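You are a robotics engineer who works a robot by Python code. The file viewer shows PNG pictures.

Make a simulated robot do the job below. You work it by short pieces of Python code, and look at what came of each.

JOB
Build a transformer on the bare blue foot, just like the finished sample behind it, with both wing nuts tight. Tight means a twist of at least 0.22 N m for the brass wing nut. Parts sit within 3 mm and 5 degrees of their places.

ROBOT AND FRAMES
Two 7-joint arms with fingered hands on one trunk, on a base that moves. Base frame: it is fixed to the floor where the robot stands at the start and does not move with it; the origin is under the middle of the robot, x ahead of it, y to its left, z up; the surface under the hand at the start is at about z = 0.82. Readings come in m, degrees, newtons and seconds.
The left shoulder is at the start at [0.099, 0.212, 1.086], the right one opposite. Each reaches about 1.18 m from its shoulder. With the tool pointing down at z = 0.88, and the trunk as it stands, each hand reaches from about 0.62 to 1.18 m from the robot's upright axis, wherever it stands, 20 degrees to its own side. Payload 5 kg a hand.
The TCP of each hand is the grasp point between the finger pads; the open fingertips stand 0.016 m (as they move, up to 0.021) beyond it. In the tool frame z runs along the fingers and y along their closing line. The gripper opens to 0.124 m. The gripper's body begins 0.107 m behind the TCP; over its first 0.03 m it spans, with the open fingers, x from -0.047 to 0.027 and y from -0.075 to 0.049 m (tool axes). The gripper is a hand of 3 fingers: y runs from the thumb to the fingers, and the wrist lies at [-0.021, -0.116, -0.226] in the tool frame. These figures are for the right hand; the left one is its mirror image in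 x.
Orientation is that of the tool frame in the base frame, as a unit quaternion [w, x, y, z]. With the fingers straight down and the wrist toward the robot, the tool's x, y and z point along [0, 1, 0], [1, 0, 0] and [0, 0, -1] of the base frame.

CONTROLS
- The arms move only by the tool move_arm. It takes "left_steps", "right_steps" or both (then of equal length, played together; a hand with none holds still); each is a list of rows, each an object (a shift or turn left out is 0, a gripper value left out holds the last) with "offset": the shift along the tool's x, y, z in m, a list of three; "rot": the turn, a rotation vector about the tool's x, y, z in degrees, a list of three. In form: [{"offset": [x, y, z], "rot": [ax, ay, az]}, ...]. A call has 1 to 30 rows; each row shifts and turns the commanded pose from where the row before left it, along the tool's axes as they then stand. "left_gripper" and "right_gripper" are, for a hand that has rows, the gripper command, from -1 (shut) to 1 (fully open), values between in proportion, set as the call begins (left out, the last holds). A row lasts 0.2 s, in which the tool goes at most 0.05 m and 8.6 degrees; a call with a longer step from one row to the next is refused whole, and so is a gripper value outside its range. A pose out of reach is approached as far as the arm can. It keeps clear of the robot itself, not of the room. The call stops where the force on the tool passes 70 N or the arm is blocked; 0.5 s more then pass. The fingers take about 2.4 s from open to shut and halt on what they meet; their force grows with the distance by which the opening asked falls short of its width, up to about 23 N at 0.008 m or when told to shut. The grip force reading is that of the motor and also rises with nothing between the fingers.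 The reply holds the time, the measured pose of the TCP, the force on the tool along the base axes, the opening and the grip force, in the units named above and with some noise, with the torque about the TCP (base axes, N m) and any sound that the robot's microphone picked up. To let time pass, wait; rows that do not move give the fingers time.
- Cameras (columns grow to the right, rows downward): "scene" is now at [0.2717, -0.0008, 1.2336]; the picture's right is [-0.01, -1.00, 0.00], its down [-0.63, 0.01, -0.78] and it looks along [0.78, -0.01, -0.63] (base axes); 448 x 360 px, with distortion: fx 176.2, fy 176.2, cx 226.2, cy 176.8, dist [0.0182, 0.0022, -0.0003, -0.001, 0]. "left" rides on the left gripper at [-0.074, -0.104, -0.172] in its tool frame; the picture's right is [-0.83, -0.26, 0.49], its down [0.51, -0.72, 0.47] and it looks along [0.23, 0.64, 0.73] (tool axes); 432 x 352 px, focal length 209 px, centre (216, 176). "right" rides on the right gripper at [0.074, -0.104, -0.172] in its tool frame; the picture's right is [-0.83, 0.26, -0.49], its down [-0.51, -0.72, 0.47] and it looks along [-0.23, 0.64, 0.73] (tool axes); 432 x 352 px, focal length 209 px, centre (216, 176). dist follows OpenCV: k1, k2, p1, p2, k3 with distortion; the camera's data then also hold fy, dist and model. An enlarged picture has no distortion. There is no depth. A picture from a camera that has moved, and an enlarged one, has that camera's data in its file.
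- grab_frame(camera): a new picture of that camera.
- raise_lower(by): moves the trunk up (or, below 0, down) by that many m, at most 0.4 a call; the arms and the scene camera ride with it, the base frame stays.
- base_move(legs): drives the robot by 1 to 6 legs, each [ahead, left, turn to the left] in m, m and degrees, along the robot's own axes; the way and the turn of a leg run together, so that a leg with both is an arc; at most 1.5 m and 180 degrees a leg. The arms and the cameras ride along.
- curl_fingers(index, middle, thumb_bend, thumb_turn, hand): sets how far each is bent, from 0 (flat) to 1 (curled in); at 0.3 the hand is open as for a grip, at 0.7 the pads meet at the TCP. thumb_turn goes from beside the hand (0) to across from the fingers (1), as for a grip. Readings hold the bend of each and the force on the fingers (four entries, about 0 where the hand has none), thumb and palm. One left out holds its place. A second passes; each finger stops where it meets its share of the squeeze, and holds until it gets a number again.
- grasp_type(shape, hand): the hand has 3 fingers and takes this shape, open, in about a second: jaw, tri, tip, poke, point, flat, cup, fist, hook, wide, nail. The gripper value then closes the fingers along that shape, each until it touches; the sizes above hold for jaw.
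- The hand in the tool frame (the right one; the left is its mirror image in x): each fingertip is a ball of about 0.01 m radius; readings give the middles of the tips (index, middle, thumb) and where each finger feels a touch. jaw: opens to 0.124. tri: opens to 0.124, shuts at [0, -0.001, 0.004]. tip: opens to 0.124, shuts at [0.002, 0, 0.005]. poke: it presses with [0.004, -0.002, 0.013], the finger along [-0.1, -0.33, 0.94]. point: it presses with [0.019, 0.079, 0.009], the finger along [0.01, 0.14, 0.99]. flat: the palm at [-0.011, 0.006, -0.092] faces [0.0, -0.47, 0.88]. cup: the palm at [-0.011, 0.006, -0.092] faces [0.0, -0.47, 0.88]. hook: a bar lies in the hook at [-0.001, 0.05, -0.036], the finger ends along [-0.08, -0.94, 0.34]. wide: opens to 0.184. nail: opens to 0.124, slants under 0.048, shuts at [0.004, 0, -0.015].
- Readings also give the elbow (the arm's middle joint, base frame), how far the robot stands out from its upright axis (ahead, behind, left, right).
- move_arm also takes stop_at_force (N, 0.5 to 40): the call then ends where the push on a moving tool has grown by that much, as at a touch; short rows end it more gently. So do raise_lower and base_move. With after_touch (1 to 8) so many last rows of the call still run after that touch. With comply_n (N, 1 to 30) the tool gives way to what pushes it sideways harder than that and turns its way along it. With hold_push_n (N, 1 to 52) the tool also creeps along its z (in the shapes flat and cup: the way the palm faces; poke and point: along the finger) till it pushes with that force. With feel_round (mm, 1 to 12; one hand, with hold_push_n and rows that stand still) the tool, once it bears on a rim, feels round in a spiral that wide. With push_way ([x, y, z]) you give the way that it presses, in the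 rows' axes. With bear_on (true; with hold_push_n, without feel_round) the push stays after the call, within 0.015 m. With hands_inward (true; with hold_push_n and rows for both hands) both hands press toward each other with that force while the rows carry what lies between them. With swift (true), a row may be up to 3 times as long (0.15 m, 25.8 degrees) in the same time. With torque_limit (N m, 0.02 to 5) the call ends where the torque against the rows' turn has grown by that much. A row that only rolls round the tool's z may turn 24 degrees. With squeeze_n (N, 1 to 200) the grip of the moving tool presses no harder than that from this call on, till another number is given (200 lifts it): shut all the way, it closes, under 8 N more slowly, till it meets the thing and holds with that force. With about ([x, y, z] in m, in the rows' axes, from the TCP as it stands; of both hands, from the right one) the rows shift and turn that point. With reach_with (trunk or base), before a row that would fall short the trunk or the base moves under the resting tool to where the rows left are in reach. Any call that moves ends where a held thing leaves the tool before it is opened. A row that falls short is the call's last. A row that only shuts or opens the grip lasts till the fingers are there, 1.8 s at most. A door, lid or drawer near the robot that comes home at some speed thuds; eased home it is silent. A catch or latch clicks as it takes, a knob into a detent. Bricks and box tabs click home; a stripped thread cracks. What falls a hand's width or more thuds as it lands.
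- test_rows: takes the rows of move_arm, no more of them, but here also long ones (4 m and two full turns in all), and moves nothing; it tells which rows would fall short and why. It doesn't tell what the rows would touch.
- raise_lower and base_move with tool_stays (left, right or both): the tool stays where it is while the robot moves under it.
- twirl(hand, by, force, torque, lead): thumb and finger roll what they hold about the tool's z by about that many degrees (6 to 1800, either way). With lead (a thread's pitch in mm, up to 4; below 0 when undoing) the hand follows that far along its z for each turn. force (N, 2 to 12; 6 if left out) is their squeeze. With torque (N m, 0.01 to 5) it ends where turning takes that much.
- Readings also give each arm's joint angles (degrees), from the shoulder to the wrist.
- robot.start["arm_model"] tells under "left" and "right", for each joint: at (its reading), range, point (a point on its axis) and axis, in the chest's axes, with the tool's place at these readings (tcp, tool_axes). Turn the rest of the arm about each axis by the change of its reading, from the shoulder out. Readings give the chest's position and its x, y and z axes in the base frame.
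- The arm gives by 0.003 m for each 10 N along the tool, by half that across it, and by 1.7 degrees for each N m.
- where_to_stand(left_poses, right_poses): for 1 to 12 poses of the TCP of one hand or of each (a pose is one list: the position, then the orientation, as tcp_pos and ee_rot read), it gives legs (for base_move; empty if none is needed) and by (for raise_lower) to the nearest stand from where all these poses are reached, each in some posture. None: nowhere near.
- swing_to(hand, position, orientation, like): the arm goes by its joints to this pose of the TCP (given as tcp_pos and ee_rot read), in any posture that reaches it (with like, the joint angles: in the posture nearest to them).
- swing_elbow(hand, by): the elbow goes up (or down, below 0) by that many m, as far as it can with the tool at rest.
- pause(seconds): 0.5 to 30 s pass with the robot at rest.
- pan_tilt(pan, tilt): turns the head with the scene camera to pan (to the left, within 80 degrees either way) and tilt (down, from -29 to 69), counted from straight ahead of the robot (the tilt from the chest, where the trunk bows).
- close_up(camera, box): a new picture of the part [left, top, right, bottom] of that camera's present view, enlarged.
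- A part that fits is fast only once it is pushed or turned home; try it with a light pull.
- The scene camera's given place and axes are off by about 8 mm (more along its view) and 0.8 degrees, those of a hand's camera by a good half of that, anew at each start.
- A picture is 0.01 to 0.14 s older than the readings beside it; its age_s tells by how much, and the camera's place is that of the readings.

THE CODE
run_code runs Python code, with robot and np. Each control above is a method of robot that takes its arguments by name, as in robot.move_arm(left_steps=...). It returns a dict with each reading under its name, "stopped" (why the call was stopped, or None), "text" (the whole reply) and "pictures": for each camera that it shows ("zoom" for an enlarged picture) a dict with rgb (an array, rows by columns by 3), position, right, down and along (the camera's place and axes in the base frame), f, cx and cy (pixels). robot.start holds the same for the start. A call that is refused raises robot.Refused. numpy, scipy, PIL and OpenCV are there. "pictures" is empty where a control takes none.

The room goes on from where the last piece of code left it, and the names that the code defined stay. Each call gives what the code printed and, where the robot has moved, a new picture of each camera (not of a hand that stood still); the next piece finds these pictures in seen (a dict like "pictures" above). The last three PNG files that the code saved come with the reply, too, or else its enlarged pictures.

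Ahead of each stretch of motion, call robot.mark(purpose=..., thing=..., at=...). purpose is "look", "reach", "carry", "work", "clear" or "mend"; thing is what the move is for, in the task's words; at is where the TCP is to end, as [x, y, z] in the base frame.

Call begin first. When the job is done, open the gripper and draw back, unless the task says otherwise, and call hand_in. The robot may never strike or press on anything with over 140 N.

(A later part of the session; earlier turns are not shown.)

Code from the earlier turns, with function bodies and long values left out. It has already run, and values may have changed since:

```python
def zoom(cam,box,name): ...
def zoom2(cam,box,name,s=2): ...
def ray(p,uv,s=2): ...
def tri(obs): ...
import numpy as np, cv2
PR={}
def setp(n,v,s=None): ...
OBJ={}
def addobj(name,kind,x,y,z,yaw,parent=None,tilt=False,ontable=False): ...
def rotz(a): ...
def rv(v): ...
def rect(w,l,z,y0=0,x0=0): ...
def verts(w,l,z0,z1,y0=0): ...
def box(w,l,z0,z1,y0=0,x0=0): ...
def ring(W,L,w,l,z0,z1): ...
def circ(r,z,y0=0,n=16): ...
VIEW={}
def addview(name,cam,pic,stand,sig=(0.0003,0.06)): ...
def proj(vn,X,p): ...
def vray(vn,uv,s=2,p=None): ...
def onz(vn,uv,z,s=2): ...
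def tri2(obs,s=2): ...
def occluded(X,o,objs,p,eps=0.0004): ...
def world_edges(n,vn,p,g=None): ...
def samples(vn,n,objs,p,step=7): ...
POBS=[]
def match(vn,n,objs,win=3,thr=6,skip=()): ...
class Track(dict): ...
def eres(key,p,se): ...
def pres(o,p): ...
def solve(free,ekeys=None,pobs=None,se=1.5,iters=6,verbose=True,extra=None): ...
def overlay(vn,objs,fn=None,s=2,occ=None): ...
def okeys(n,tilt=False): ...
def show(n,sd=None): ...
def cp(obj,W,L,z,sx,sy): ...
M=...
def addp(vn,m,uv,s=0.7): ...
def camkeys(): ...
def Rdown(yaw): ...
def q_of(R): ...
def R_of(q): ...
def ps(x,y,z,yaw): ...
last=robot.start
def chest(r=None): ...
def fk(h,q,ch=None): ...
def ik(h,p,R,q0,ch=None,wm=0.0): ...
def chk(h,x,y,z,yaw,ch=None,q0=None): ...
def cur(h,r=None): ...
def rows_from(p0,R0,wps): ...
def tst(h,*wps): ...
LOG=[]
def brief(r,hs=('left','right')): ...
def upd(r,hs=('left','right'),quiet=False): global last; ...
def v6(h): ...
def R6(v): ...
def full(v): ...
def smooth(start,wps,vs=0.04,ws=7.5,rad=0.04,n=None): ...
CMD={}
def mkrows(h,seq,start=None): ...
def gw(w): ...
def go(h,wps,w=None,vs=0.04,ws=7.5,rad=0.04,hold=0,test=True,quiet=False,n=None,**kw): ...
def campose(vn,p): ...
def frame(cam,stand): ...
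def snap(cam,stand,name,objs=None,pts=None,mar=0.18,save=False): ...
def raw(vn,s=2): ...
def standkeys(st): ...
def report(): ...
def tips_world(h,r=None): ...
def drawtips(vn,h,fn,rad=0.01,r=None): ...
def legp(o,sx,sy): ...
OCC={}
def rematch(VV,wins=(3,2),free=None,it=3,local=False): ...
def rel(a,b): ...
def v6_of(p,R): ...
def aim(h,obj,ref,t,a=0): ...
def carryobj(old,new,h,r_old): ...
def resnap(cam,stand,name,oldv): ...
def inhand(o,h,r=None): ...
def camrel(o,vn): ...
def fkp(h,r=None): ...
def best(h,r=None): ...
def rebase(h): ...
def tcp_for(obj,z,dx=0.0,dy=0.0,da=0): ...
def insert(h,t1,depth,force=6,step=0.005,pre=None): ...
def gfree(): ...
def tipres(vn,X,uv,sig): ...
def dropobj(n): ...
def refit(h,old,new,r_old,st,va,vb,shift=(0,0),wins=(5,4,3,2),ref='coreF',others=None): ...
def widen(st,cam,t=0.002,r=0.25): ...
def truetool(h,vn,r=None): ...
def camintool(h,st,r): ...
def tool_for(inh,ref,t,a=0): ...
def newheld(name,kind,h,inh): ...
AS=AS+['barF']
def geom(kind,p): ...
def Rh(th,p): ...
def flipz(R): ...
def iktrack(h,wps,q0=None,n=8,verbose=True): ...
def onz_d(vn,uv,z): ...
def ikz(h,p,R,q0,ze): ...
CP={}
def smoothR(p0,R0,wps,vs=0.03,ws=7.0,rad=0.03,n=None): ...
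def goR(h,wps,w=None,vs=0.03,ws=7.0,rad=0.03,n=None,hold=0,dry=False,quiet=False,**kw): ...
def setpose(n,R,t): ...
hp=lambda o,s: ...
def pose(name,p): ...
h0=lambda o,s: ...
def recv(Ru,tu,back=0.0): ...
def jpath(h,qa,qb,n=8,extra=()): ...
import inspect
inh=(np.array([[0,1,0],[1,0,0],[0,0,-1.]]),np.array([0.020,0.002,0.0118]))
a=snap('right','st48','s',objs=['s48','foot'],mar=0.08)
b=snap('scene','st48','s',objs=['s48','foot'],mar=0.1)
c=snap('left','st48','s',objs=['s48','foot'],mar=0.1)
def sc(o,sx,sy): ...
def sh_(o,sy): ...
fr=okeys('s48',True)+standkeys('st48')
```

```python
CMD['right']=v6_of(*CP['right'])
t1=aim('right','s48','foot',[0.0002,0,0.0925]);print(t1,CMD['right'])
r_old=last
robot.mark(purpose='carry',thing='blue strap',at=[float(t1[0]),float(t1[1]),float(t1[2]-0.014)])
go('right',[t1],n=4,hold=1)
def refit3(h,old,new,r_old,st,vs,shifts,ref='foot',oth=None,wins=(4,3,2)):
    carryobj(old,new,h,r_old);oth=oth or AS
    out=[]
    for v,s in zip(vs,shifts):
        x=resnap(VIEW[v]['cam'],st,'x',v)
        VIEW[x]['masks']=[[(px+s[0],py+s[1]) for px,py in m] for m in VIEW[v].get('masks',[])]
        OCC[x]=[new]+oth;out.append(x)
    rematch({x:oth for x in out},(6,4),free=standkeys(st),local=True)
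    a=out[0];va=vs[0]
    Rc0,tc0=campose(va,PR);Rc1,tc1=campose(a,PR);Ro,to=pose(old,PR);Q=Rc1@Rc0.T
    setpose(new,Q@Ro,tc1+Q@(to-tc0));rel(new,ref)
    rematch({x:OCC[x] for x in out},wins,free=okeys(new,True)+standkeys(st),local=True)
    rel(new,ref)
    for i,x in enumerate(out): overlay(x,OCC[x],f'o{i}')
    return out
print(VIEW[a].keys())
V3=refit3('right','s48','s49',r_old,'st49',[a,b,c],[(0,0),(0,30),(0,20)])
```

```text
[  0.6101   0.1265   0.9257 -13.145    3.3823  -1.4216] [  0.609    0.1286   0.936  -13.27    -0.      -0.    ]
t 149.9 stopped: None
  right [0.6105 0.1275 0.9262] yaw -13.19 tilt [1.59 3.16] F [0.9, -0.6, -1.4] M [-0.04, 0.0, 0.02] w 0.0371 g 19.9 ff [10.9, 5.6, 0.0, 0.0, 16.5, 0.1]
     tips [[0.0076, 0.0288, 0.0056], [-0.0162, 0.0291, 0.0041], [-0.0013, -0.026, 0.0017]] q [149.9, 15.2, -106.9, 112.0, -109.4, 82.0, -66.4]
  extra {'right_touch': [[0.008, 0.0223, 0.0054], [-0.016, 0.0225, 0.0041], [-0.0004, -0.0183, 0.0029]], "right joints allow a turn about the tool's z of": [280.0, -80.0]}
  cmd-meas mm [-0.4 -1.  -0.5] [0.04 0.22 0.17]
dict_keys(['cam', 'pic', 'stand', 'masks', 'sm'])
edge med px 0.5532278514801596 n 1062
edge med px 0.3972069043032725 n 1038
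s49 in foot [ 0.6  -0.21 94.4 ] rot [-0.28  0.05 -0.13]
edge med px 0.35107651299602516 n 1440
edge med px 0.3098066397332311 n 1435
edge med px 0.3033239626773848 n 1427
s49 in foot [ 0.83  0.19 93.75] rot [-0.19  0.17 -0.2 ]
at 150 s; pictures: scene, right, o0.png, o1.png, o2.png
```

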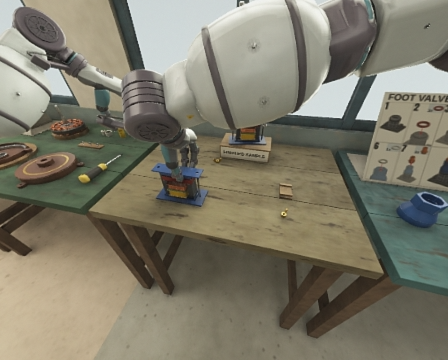

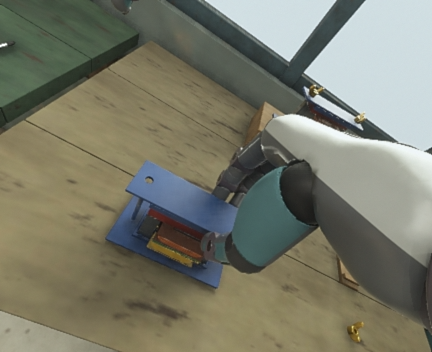

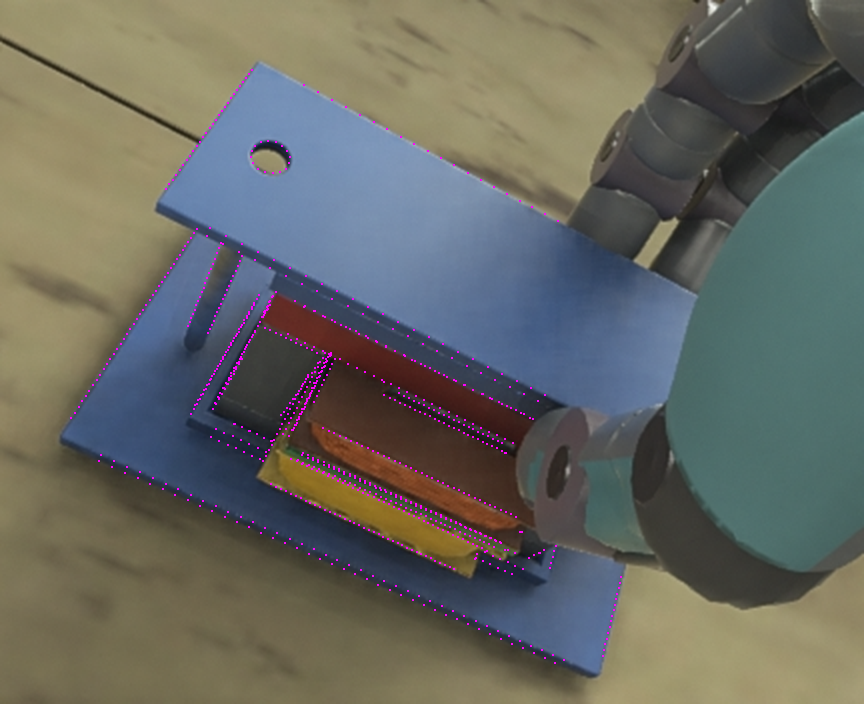

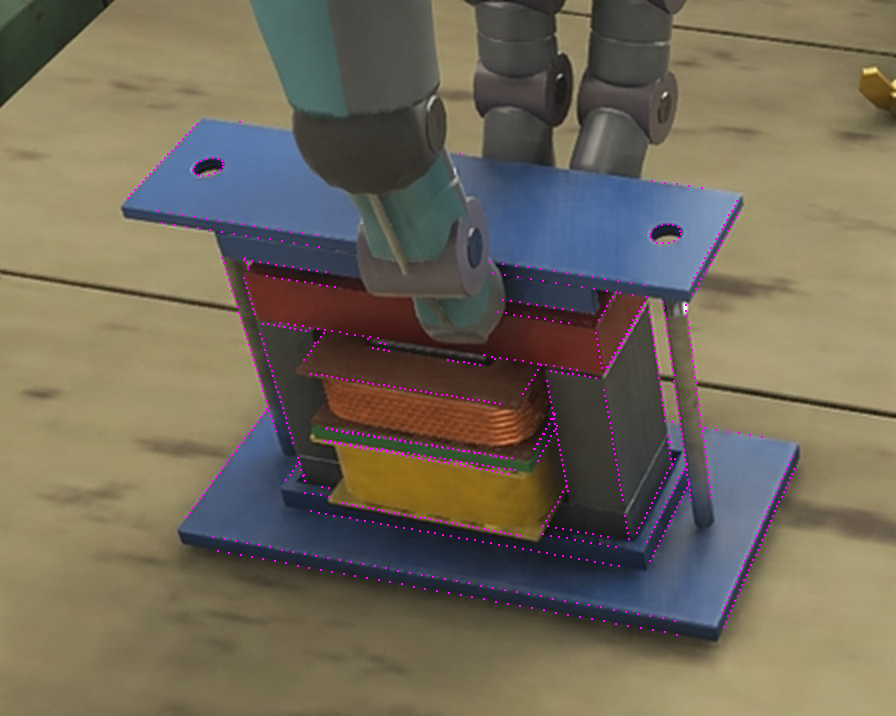

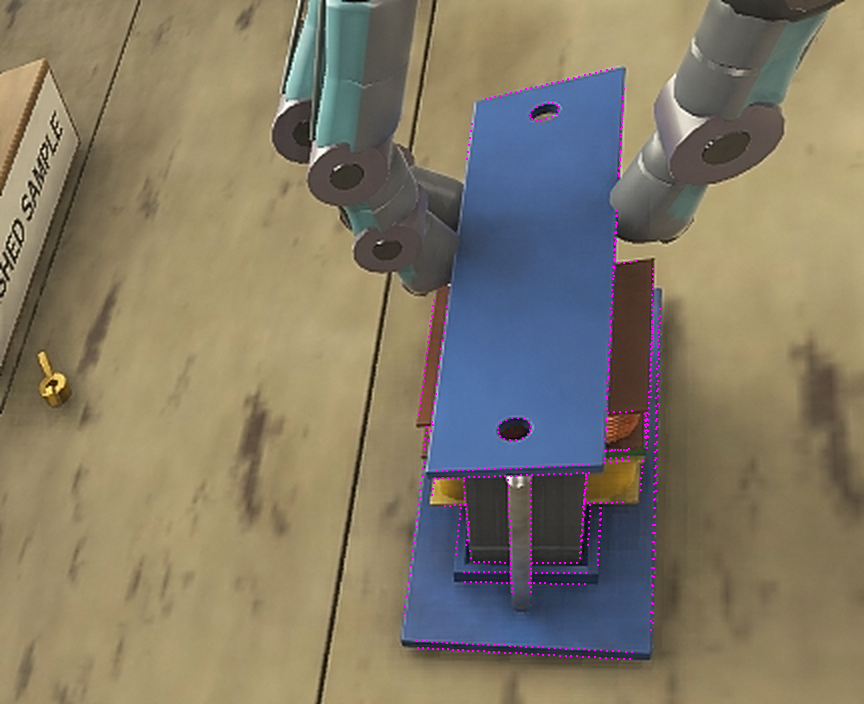

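```python
t1=aim('right','s49','foot',[0.0003,0,0.0915]);print(t1,CMD['right'])
r_old=last
r=insert('right',t1,0.016,force=5,step=0.004)
V4=refit3('right','s49','s50',r_old,'st50',V3,[(0,0),(0,35),(0,25)])
```

```text
[  0.6096   0.1264   0.9234 -12.9451   3.5322  -1.6208] [  0.6101   0.1265   0.9257 -13.145    3.3823  -1.4216]
t 151.2 stopped: stopped in row 4 (right hand): the force on the tool changed by as much as was asked; the commanded pose now lies on the row's line, as far along as the tool got
  right [0.6081 0.1273 0.9217] yaw -12.79 tilt [2.04 3.68] F [-0.2, 0.7, -2.6] M [-0.01, -0.02, 0.0] w 0.0354 g 19.9 ff [11.1, 5.9, 0.0, 0.1, 17.1, 0.1]
     tips [[0.0081, 0.0274, 0.0042], [-0.0162, 0.0291, 0.0041], [-0.0018, -0.0271, 0.0029]] q [149.4, 15.6, -107.1, 112.7, -110.7, 81.5, -65.8]
  extra {'right_touch': [[0.0073, 0.0213, 0.005], [-0.0155, 0.0211, 0.0039], [-0.001, -0.019, 0.0032]], "right joints allow a turn about the tool's z of": [280.0, -80.0], 'stopped in row 4 (right hand)': "the force on the tool changed by as much as was asked; the commanded pose now lies on the row's line, as far along as the tool got"}
fk [0.6096 0.1282 0.9205] best [0.609  0.1273 0.9206]
edge med px 0.7418255429671867 n 1006
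edge med px 0.39555539738039014 n 981
s50 in foot [-0.36 -0.39 89.49] rot [ 0.26 -0.23  0.24]
edge med px 0.4903840760502445 n 1368
edge med px 0.39821315975338 n 1341
edge med px 0.3148120054558764 n 1327
s50 in foot [-0.79 -0.88 88.67] rot [ 0.38 -1.18  1.25]
at 151 s; pictures: scene, right, o0.png, o1.png, o2.png
```

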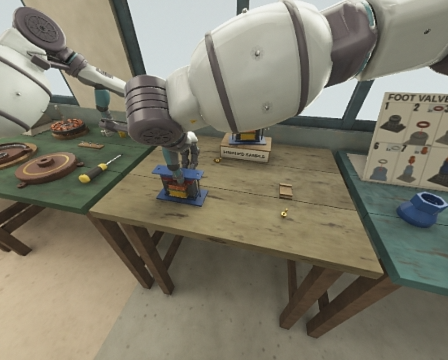

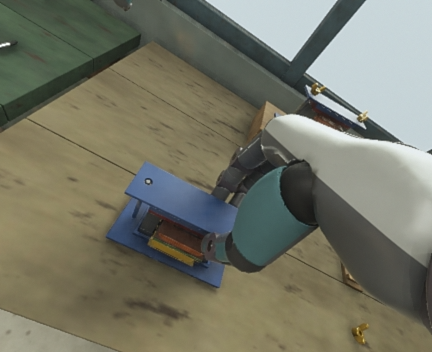

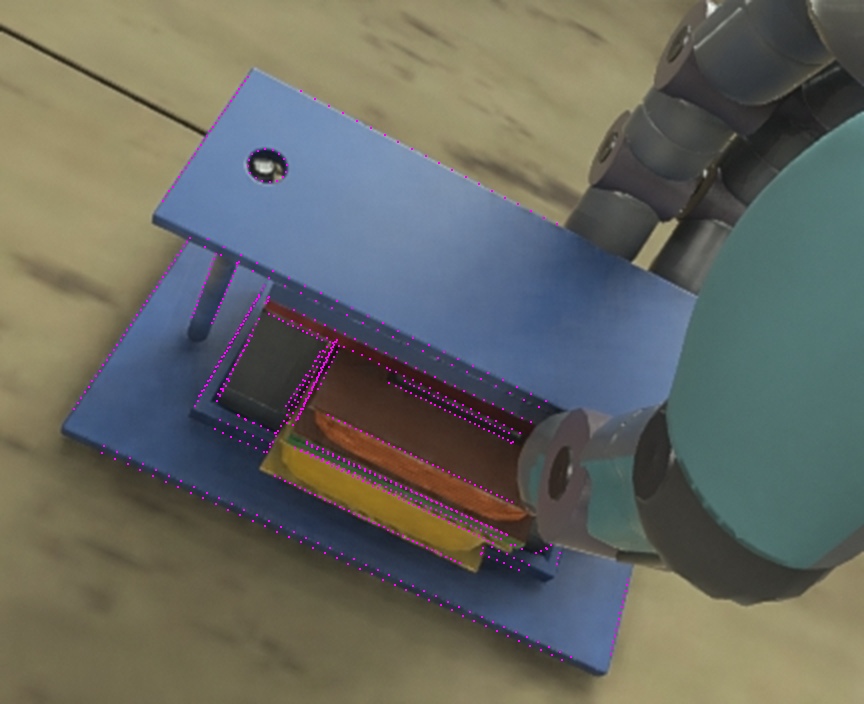

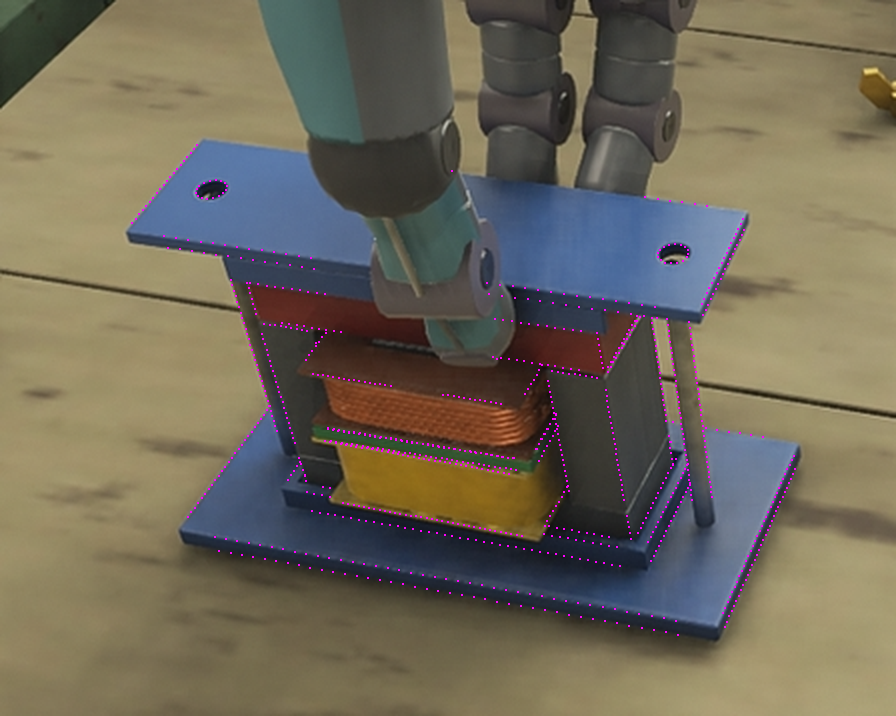

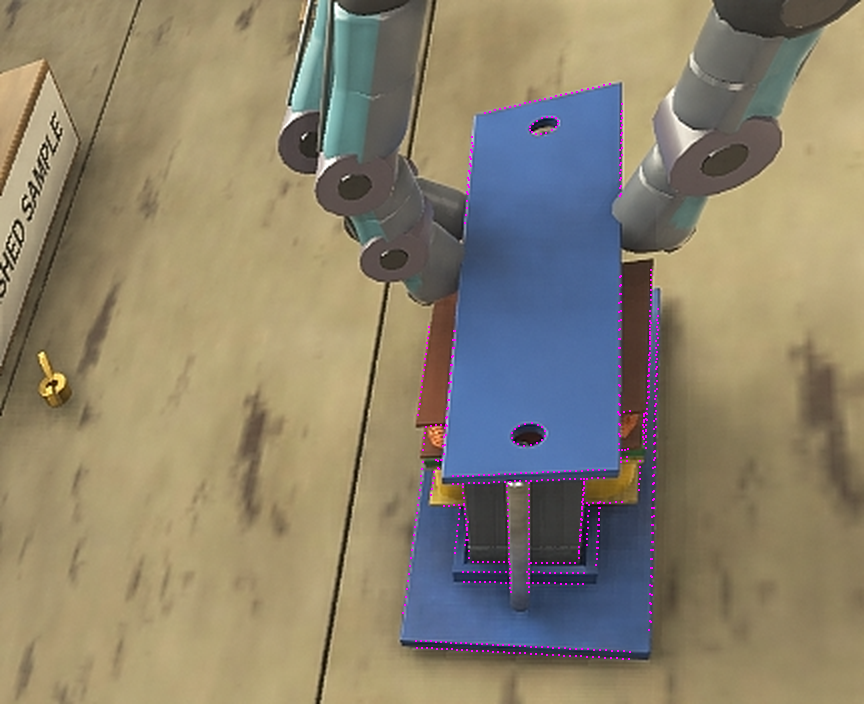

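```python
Rs,ts=pose('s50',PR);Rf,tf=pose('foot',PR)
def around(P,d=0.014): return [P+np.array([i,j,k])*d for i in(-1,1) for j in(-1,1) for k in(-1,1)]
SL=tf+Rf@np.array([0,PR['sy'],PR['sh']]);SR=tf+Rf@np.array([0,-PR['sy'],PR['sh']])
z1=snap('right','st50','hL',pts=around(SL,0.012),mar=0.0)
z2=snap('left','st50','hL',pts=around(SL,0.016),mar=0.0)
z3=snap('scene','st50','hR',pts=around(SR,0.012),mar=0.0)
for i,z in enumerate((z1,z2,z3)): overlay(z,['s50']+AS,f'o{i}')
for s in (1,-1): print(np.round(Rf.T@(ts+Rs@np.array([0,s*PR['sy'],PR['lh']])-tf)*1000,2))
```

```text
[-2.31 61.13 97.21]
[  0.4 -63.   96.4]
at 151 s; pictures: o0.png, o1.png, o2.png
```

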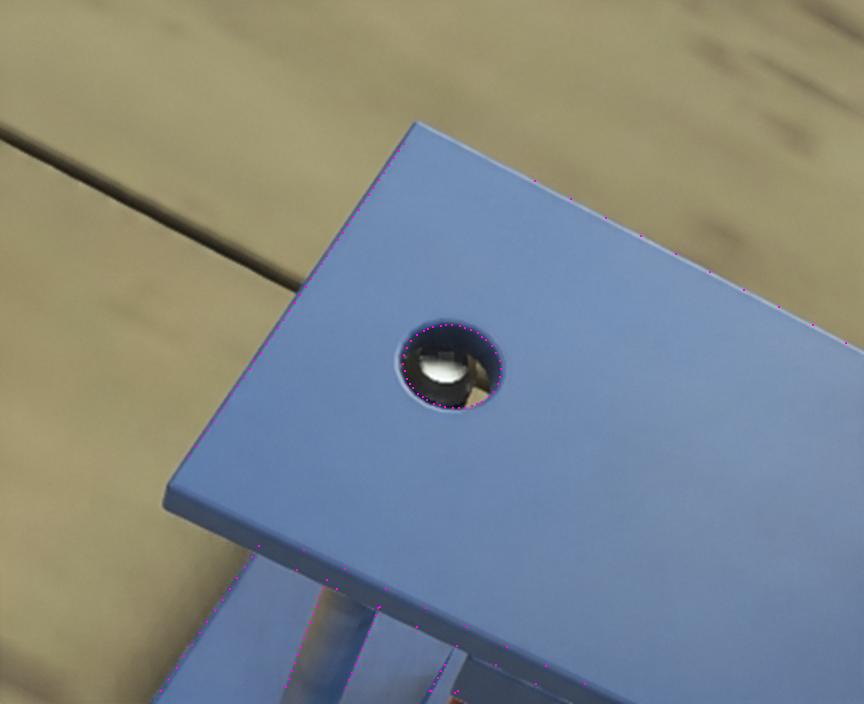

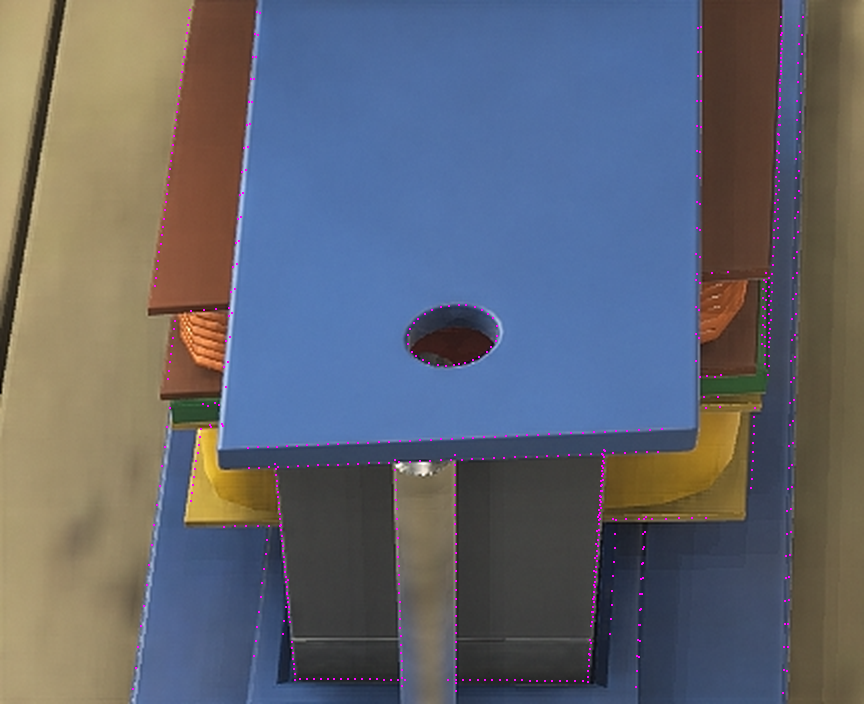

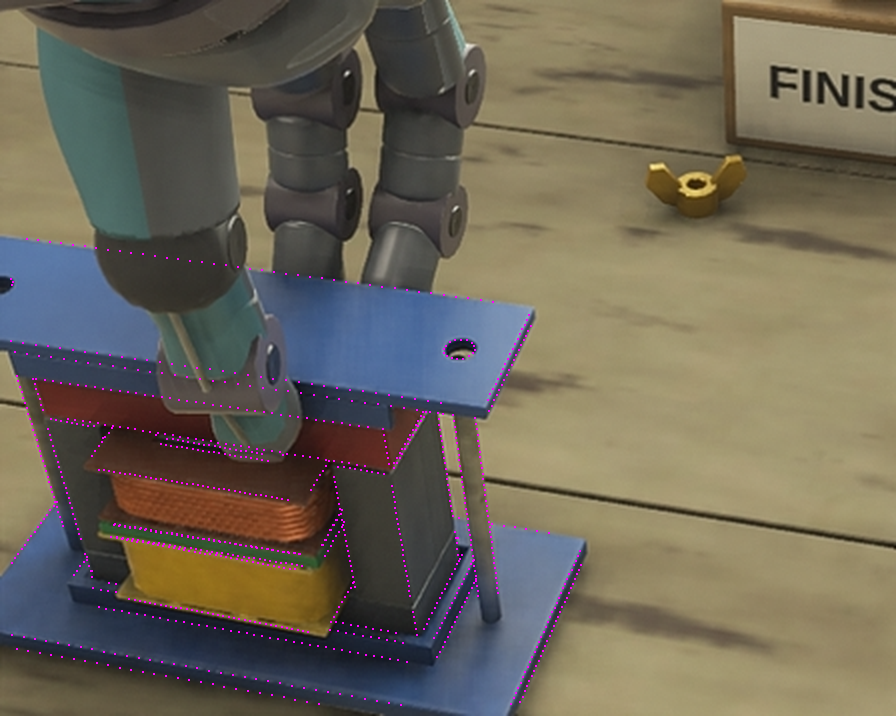

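```python
print(CMD['right'],v6(('right')))
t1=aim('right','s50','foot',[0.0004,0,0.0890]);print(t1)
r_old=last
go('right',[t1],n=2,hold=1)
V5=refit3('right','s50','s51',r_old,'st51',V4,[(0,0),(0,0),(0,0)])
def holes(o):
    Rs,ts=pose(o,PR);Rf,tf=pose('foot',PR)
    for s in (1,-1): print('hole',s,np.round((Rf.T@(ts+Rs@np.array([0,s*PR['sy'],PR['lh']])-tf)-[0,s*PR['sy'],PR['sh']])*1000,2))
holes('s51')
```

```text
[  0.609    0.1273   0.9206 -12.7936   3.6842  -2.0436] [  0.6081   0.1273   0.9217 -12.7936   3.6842  -2.0436]
[  0.6102   0.128    0.9211 -14.078    3.5483  -0.8862]
t 152.2 stopped: None
  right [0.6117 0.1269 0.922 ] yaw -14.22 tilt [0.85 3.57] F [0.7, 0.3, -1.5] M [-0.04, 0.03, -0.02] w 0.0354 g 20.1 ff [11.3, 5.6, 0.0, 0.1, 17.0, 0.0]
     tips [[0.0081, 0.0274, 0.0042], [-0.0162, 0.0291, 0.0041], [-0.0018, -0.0271, 0.0029]] q [149.2, 15.4, -106.8, 111.6, -109.0, 82.1, -66.1]
  extra {'right_touch': [[0.0079, 0.0204, 0.0053], [-0.0167, 0.0222, 0.0042], [0.0, -0.0181, 0.0025]], "right joints allow a turn about the tool's z of": [280.0, -80.0]}
  cmd-meas mm [-1.5  1.1 -0.9] [ 0.14 -0.02 -0.03]
edge med px 0.4982766774690041 n 1060
edge med px 0.3676131354500705 n 1025
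s51 in foot [ 0.6  -0.61 89.33] rot [0.03 0.04 0.01]
edge med px 0.38313347625702865 n 1397
edge med px 0.3257403732461896 n 1379
edge med px 0.3053293241253628 n 1346
s51 in foot [ 0.94 -0.72 88.43] rot [-0.39  0.03  0.1 ]
hole 1 [ 0.84 -0.67 -0.69]
hole -1 [ 1.05 -0.66  0.17]
at 152 s; pictures: scene, o0.png, o1.png, o2.png
```

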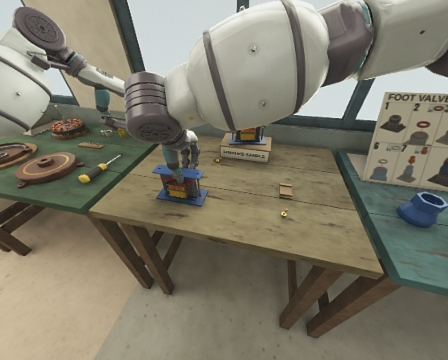

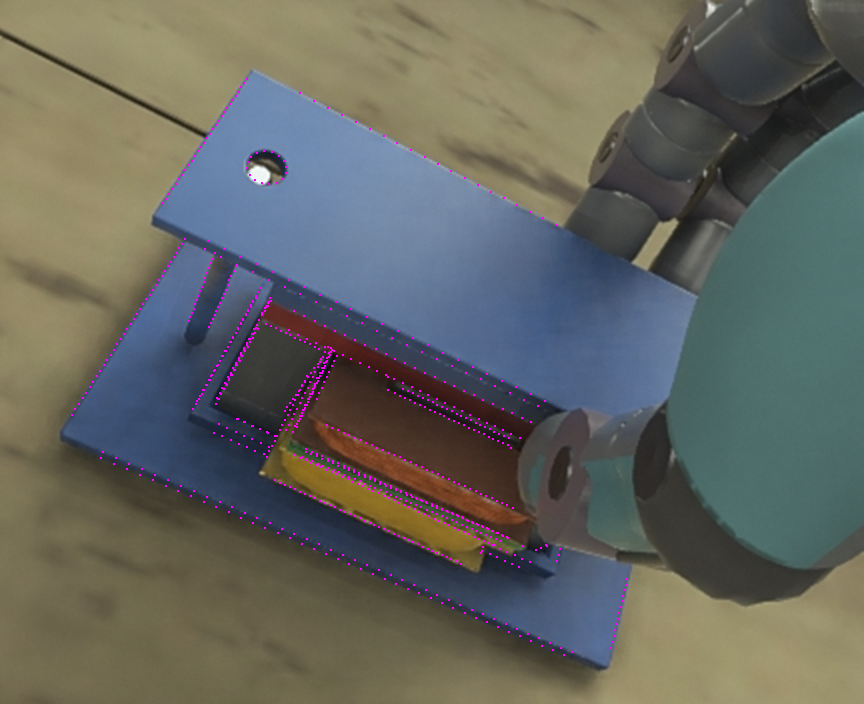

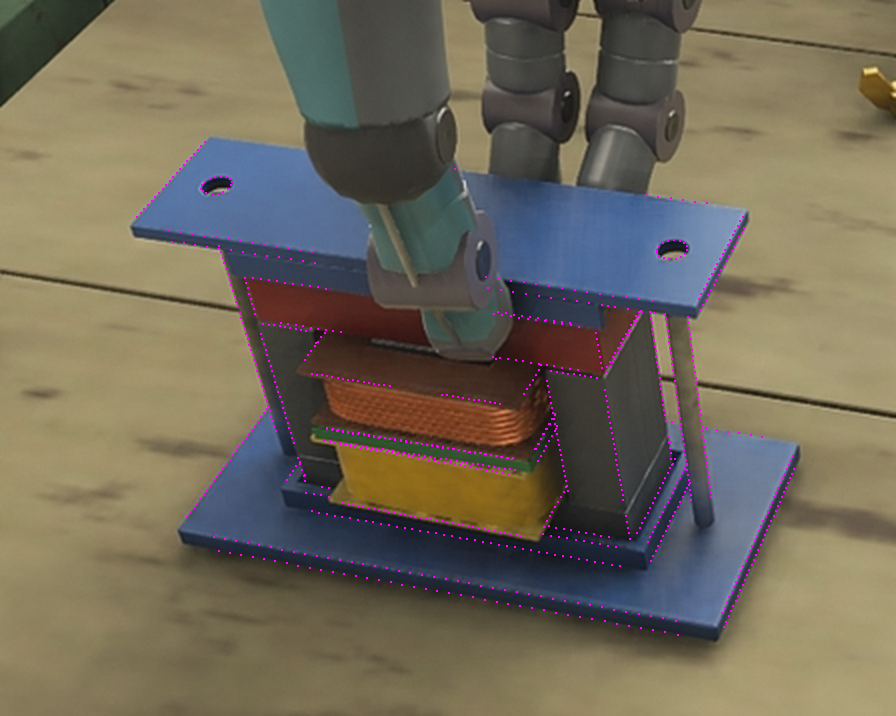

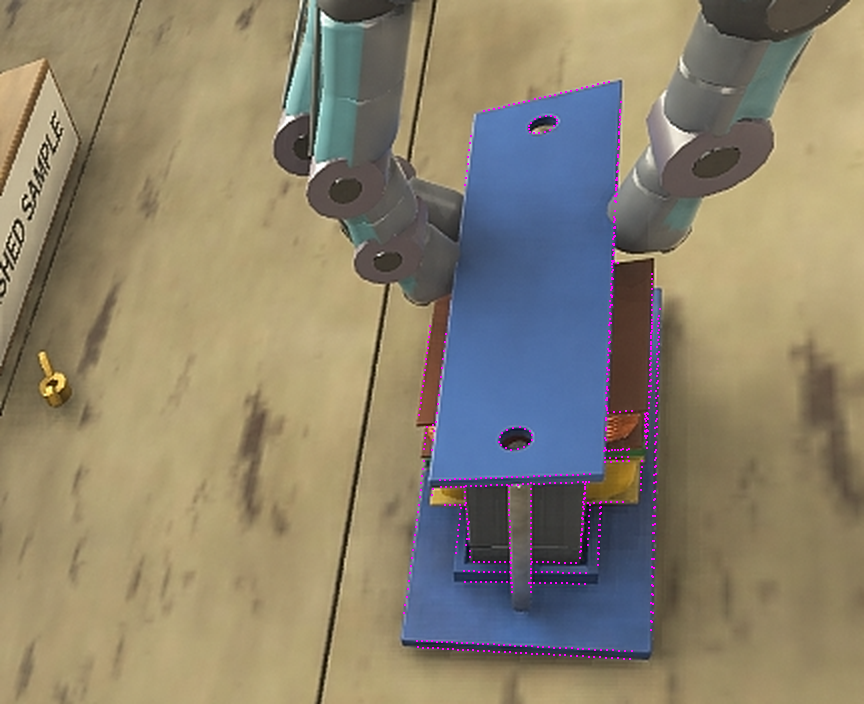

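```python
t1=aim('right','s51','foot',[0.0006,0.0,0.0880]);print(t1)
r_old=last
r=insert('right',t1,0.012,force=5,step=0.0015)
V6=refit3('right','s51','s52',r_old,'st52',V5,[(0,0),(0,25),(0,18)])
holes('s52')
```

```text
[  0.61     0.1288   0.9206 -14.1735   3.9224  -1.0118]
t 154.3 stopped: None
  right [0.6097 0.1263 0.9105] yaw -14.06 tilt [0.85 3.57] F [0.1, 1.2, 2.2] M [0.01, 0.0, 0.01] w 0.035 g 20.0 ff [11.8, 5.4, 0.1, 0.0, 17.2, 0.1]
     tips [[0.0094, 0.028, 0.0055], [-0.0164, 0.0295, 0.0052], [-0.0001, -0.0263, 0.0026]] q [148.5, 15.2, -107.3, 111.9, -110.1, 81.9, -65.3]
  extra {'right_touch': [[0.0082, 0.0207, 0.0051], [-0.0161, 0.0212, 0.0052], [0.0, -0.0187, 0.0035]], "right joints allow a turn about the tool's z of": [280.0, -80.0]}
fk [0.6103 0.128  0.9102] best [0.6102 0.1267 0.9099]
edge med px 0.6382872213238295 n 917
edge med px 0.3769312534370025 n 898
s52 in foot [-0.03 -0.8  77.39] rot [-0.34 -0.07  0.07]
edge med px 0.3409470523251391 n 1292
edge med px 0.3157539536182883 n 1271
edge med px 0.3093607790938505 n 1261
s52 in foot [-0.18 -0.45 77.99] rot [ 0.03  0.32 -0.05]
hole 1 [ -0.08  -0.45 -10.67]
hole -1 [ -0.2   -0.45 -10.73]
at 154 s; pictures: scene, right, o0.png, o1.png, o2.png
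```

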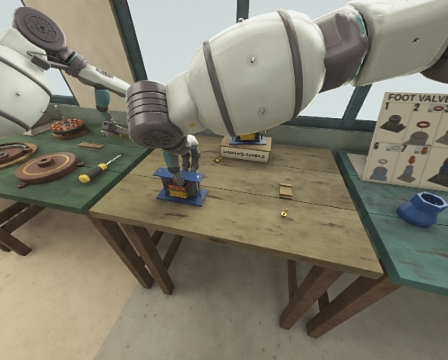

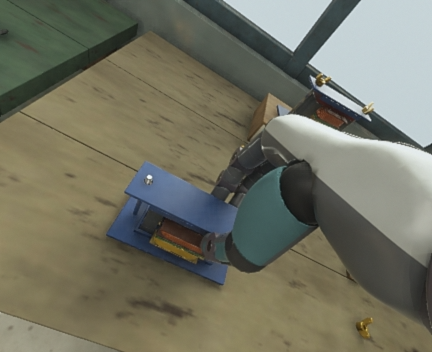

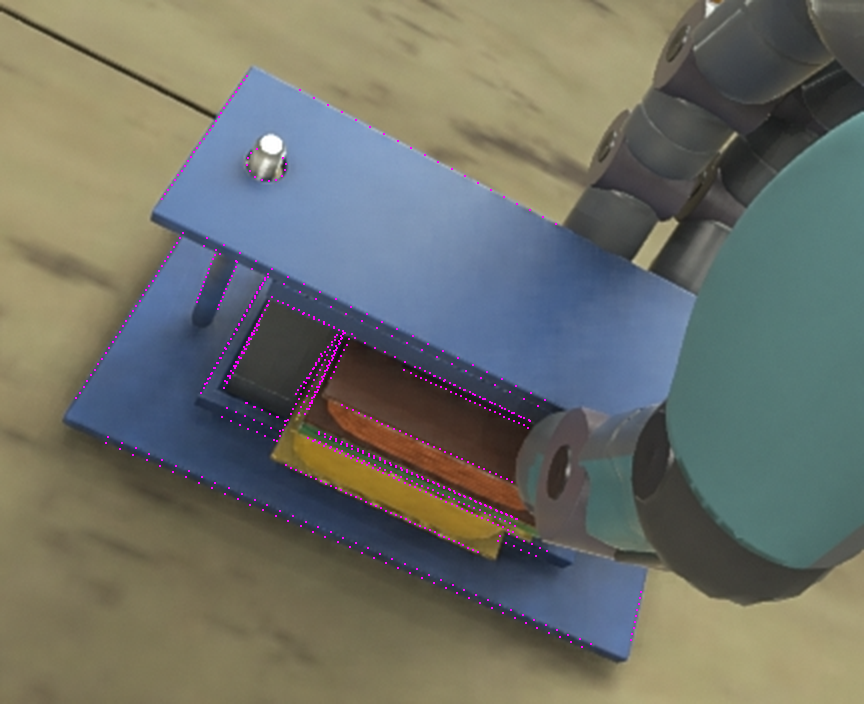

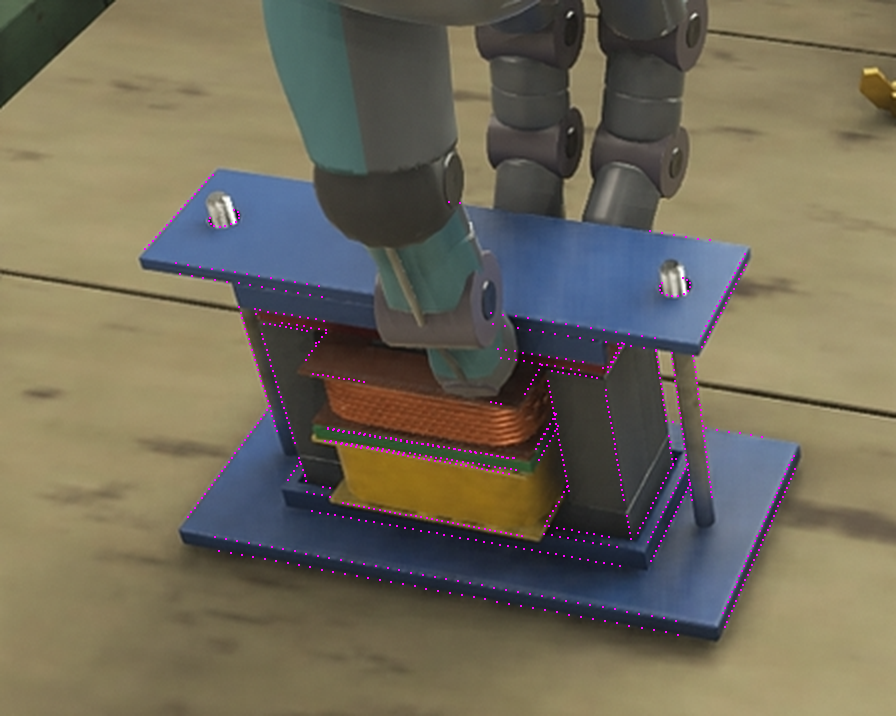

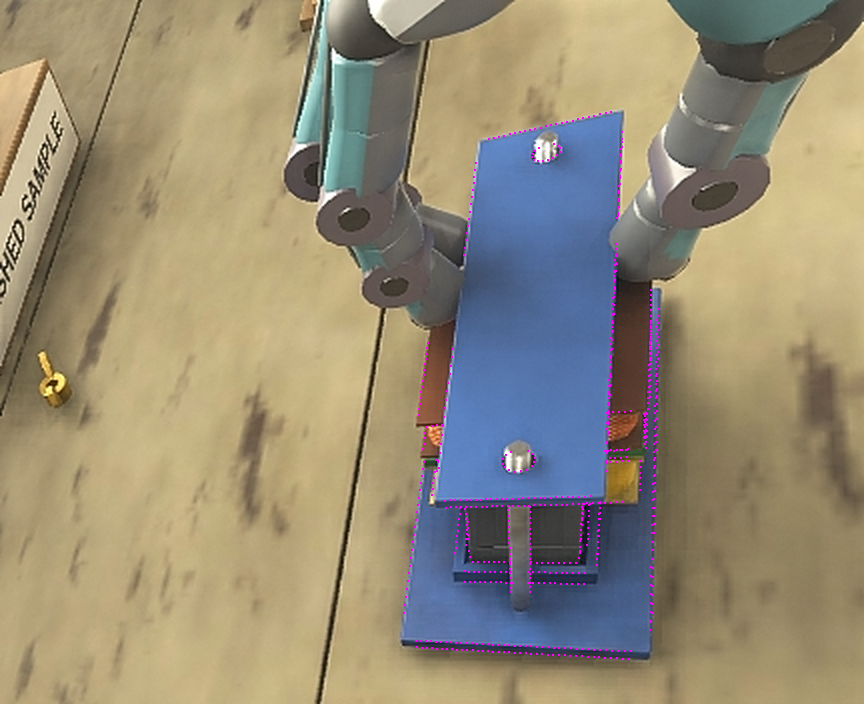

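```python
for L in LOG:
    if L.get('left_shape')=='nail': print(L['t'],L['left_width'],L['left_bend'],L['left_fingertips'],L['left_tcp_pos'][2],L['left_contact_force'],L.get('left_touch'))
for n in ('nut1','nut2'):
    R,t=pose(n,PR);print(n,t,PR[n+'.a'])
n1=snap('scene','st52','n2',objs=['nut2'],mar=0.5)
n2=snap('right','st52','n2',objs=['nut2'],mar=0.5)
n3=snap('left','st52','n1',objs=['nut1'],mar=0.5)
raw(n1);raw(n2);raw(n3)
```

```text
97.8 0.1138 [0.31, 0.92, 0.32, 0.98] [[-0.0009, 0.07, 0.004], [0.0129, -0.0052, -0.0552], [-0.0004, -0.0705, 0.0029]] 0.9639 [-0.5, 0.5, 0.2] None
103.2 0.0483 [0.64, 0.93, 0.43, 1.0] [[-0.0029, 0.0343, -0.0144], [0.0132, -0.0052, -0.0576], [-0.0018, -0.0342, -0.016]] 0.8589 [0.1, 1.6, 0.6] None
nut1 [0.8088 0.0387 0.8214] 0.0
nut2 [ 0.5279 -0.1684  0.8214] 0.0
at 154 s; pictures: st52_s_n2.png, st52_r_n2.png, st52_l_n1.png
```

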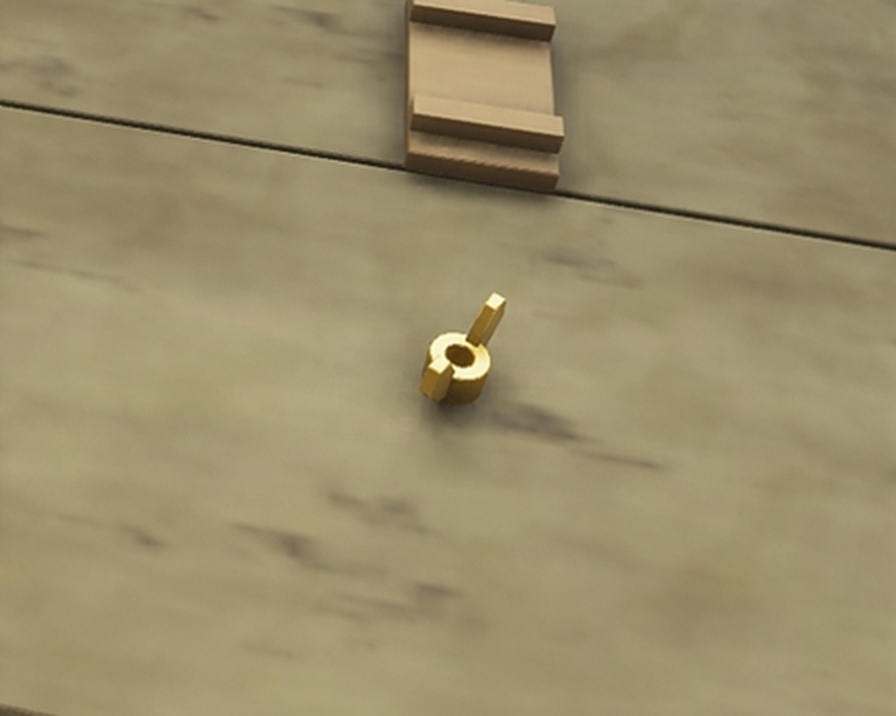

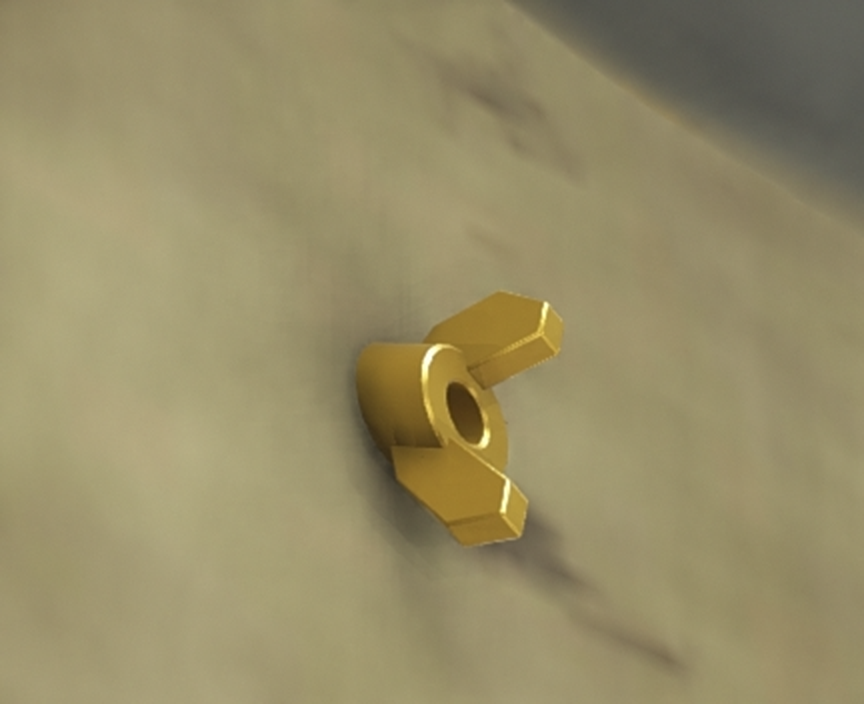

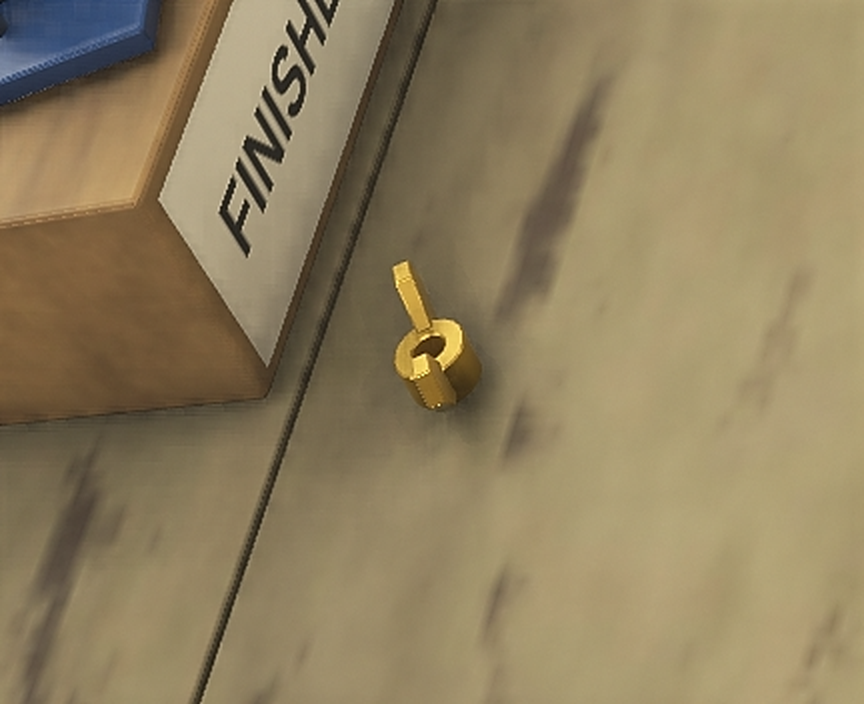

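```python
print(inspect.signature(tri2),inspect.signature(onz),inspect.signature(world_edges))
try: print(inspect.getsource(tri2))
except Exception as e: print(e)
for nm,u1,u2 in [('hub',(460,355),(467,415)),('far',(496,298),(553,331)),('near',(439,366),(515,510))]:
    print(nm,tri2(n1,u1,n2,u2))
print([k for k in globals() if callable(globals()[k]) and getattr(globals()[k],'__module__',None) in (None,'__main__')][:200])
```

```text
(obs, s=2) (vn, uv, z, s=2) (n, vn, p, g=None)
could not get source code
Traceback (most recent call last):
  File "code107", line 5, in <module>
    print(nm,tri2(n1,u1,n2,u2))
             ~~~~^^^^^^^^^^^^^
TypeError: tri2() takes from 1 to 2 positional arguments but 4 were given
at 154 s; pictures: none, as the robot has not moved
```

```python
for nm,u1,u2 in [('hub',(460,355),(467,415)),('far',(496,298),(553,331)),('near',(439,366),(515,510))]:
    print(nm,tri2([(n1,u1),(n2,u2)]))
import types
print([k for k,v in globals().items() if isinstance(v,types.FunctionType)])
```

```text
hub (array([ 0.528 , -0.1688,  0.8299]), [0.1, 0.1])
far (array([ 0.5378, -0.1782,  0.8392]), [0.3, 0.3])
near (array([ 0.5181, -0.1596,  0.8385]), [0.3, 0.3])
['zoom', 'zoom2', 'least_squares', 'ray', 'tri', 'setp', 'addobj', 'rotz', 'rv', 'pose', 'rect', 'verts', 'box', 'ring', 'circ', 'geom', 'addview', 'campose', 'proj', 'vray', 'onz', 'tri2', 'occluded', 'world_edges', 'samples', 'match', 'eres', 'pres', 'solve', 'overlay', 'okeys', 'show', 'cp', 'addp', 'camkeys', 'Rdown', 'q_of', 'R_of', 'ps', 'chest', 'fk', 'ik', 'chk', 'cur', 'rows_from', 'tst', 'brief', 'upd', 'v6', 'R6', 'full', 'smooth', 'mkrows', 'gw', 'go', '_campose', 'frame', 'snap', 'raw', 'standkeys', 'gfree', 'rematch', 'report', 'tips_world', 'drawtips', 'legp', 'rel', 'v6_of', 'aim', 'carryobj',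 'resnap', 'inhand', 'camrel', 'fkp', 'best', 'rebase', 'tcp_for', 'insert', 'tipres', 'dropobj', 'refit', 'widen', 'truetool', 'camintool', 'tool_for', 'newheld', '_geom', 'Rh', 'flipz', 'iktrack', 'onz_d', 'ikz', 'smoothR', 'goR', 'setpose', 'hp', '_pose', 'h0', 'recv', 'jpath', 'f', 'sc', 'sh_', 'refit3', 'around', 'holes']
at 154 s; pictures: none, as the robot has not moved
```

```python
c0=np.array([0.528,-0.1688,0.8214]);wd=np.array([np.cos(np.radians(-43.4)),np.sin(np.radians(-43.4)),0]);wn=np.array([-wd[1],wd[0],0])
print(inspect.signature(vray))
o,d=vray(n2,(497,292));print(o,d,(o-c0)@wn)
def onwing(vn,uv,off):
    o,d=vray(vn,uv);t=(off-(o-c0)@wn)/(d@wn);P=o+t*d-c0;return np.round([P@wd*1000,P[2]*1000],1)
for uv in [(428,340),(497,292),(547,302),(540,333),(470,368),(392,447),(398,482),(448,524),(500,514),(508,480),(445,440)]: print(uv,onwing(n2,uv,0.0015))
for uv in [(425,380),(505,440),(440,347),(445,381),(489,445)]: print(uv,np.round(np.linalg.norm(onz(n2,uv,0.8299)[:2]-c0[:2])*1000,1))
for uv in [(428,356),(491,358),(446,355),(474,356)]: print(uv,np.round(np.linalg.norm(onz(n1,uv,0.8299)[:2]-c0[:2])*1000,1))
```

```text
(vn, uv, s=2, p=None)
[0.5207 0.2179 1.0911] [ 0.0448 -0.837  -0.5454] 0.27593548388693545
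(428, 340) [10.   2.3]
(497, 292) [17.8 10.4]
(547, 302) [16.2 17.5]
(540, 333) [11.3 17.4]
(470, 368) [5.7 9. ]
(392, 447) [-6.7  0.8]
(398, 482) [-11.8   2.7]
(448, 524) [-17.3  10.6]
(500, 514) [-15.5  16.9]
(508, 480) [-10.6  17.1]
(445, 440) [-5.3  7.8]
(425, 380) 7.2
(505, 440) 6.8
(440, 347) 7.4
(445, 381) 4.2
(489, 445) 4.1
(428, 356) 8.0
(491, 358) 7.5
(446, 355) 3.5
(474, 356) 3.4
at 154 s; pictures: none, as the robot has not moved
```

```python
for yaw in (20,30,38,46):
    tst('right',(0.609,0.127,0.96,-13),(0.57,-0.02,0.97,5),(0.528,-0.169,0.90,yaw),(0.528,-0.169,0.824,yaw))
q=np.array(last['right_joint angles'])
for yaw in (20,30,38,46):
    qq,e,pts=ik('right',np.array([0.528,-0.169,0.824]),Rdown(yaw),q);print(yaw,np.round(qq),round(e,2),np.round(pts[3],2))
for yaw in (46,30,0,-60,-120,-180,-240):
    q,e,pts=ik('right',np.array([0.601,0.087,0.92]),Rdown(yaw),q);print(yaw,np.round(q),round(e,2),np.round(pts[3],2),np.round(pts[5],2))
```

```text
right (0.528, -0.169, 0.824, 20) -> every row is in reach
right fingertips at the last pose, as now bent (base frame): [[0.551, -0.149, 0.817], [0.56, -0.172, 0.817], [0.503, -0.176, 0.819]]
right (0.528, -0.169, 0.824, 30) -> every row is in reach
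right fingertips at the last pose, as now bent (base frame): [[0.547, -0.145, 0.817], [0.561, -0.166, 0.817], [0.505, -0.18, 0.819]]
right (0.528, -0.169, 0.824, 38) -> every row is in reach
right fingertips at the last pose, as now bent (base frame): [[0.544, -0.142, 0.817], [0.56, -0.162, 0.817], [0.507, -0.183, 0.819]]
right (0.528, -0.169, 0.824, 46) -> every row is in reach
right fingertips at the last pose, as now bent (base frame): [[0.541, -0.14, 0.817], [0.559, -0.157, 0.817], [0.509, -0.185, 0.819]]
20 [ 135.   65. -106.  137. -126.   61. -118.] 0.0 [ 0.25 -0.63  1.11]
30 [ 136.   67. -107.  135. -120.   54. -131.] 0.0 [ 0.24 -0.64  1.11]
38 [ 137.   67. -109.  133. -114.   49. -143.] 0.0 [ 0.24 -0.64  1.12]
46 [ 141.   67. -112.  131. -106.   45. -156.] 0.0 [ 0.24 -0.64  1.13]
46 [ 144.   32. -103.  115. -103.   52. -135.] 0.03 [ 0.43 -0.44  1.21] [ 0.54 -0.01  1.15]
30 [ 138.   31.  -96.  117. -114.   67. -116.] 0.0 [ 0.44 -0.43  1.17] [0.51 0.01 1.15]
0 [ 140.   24.  -97.  117. -117.   86.  -85.] 0.0 [ 0.46 -0.37  1.19] [0.49 0.07 1.15]
-60 [ 153.    7. -112.  102.  -86.   99.  -33.] 0.0 [ 0.45 -0.23  1.29] [0.52 0.18 1.15]
-120 [ 155.   -1. -122.   82.  -50.  104.    6.] 0.0 [ 0.45 -0.17  1.3 ] [0.64 0.2  1.15]
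-180 [ 146.    9. -113.   77.  -34.   95.   58.] 0.0 [ 0.48 -0.25  1.24] [0.72 0.11 1.15]
-240 [ 143.   25. -106.   92.  -41.   62.  113.] 0.01 [ 0.45 -0.38  1.21] [ 0.68 -0.    1.15]
at 154 s; pictures: scene
```

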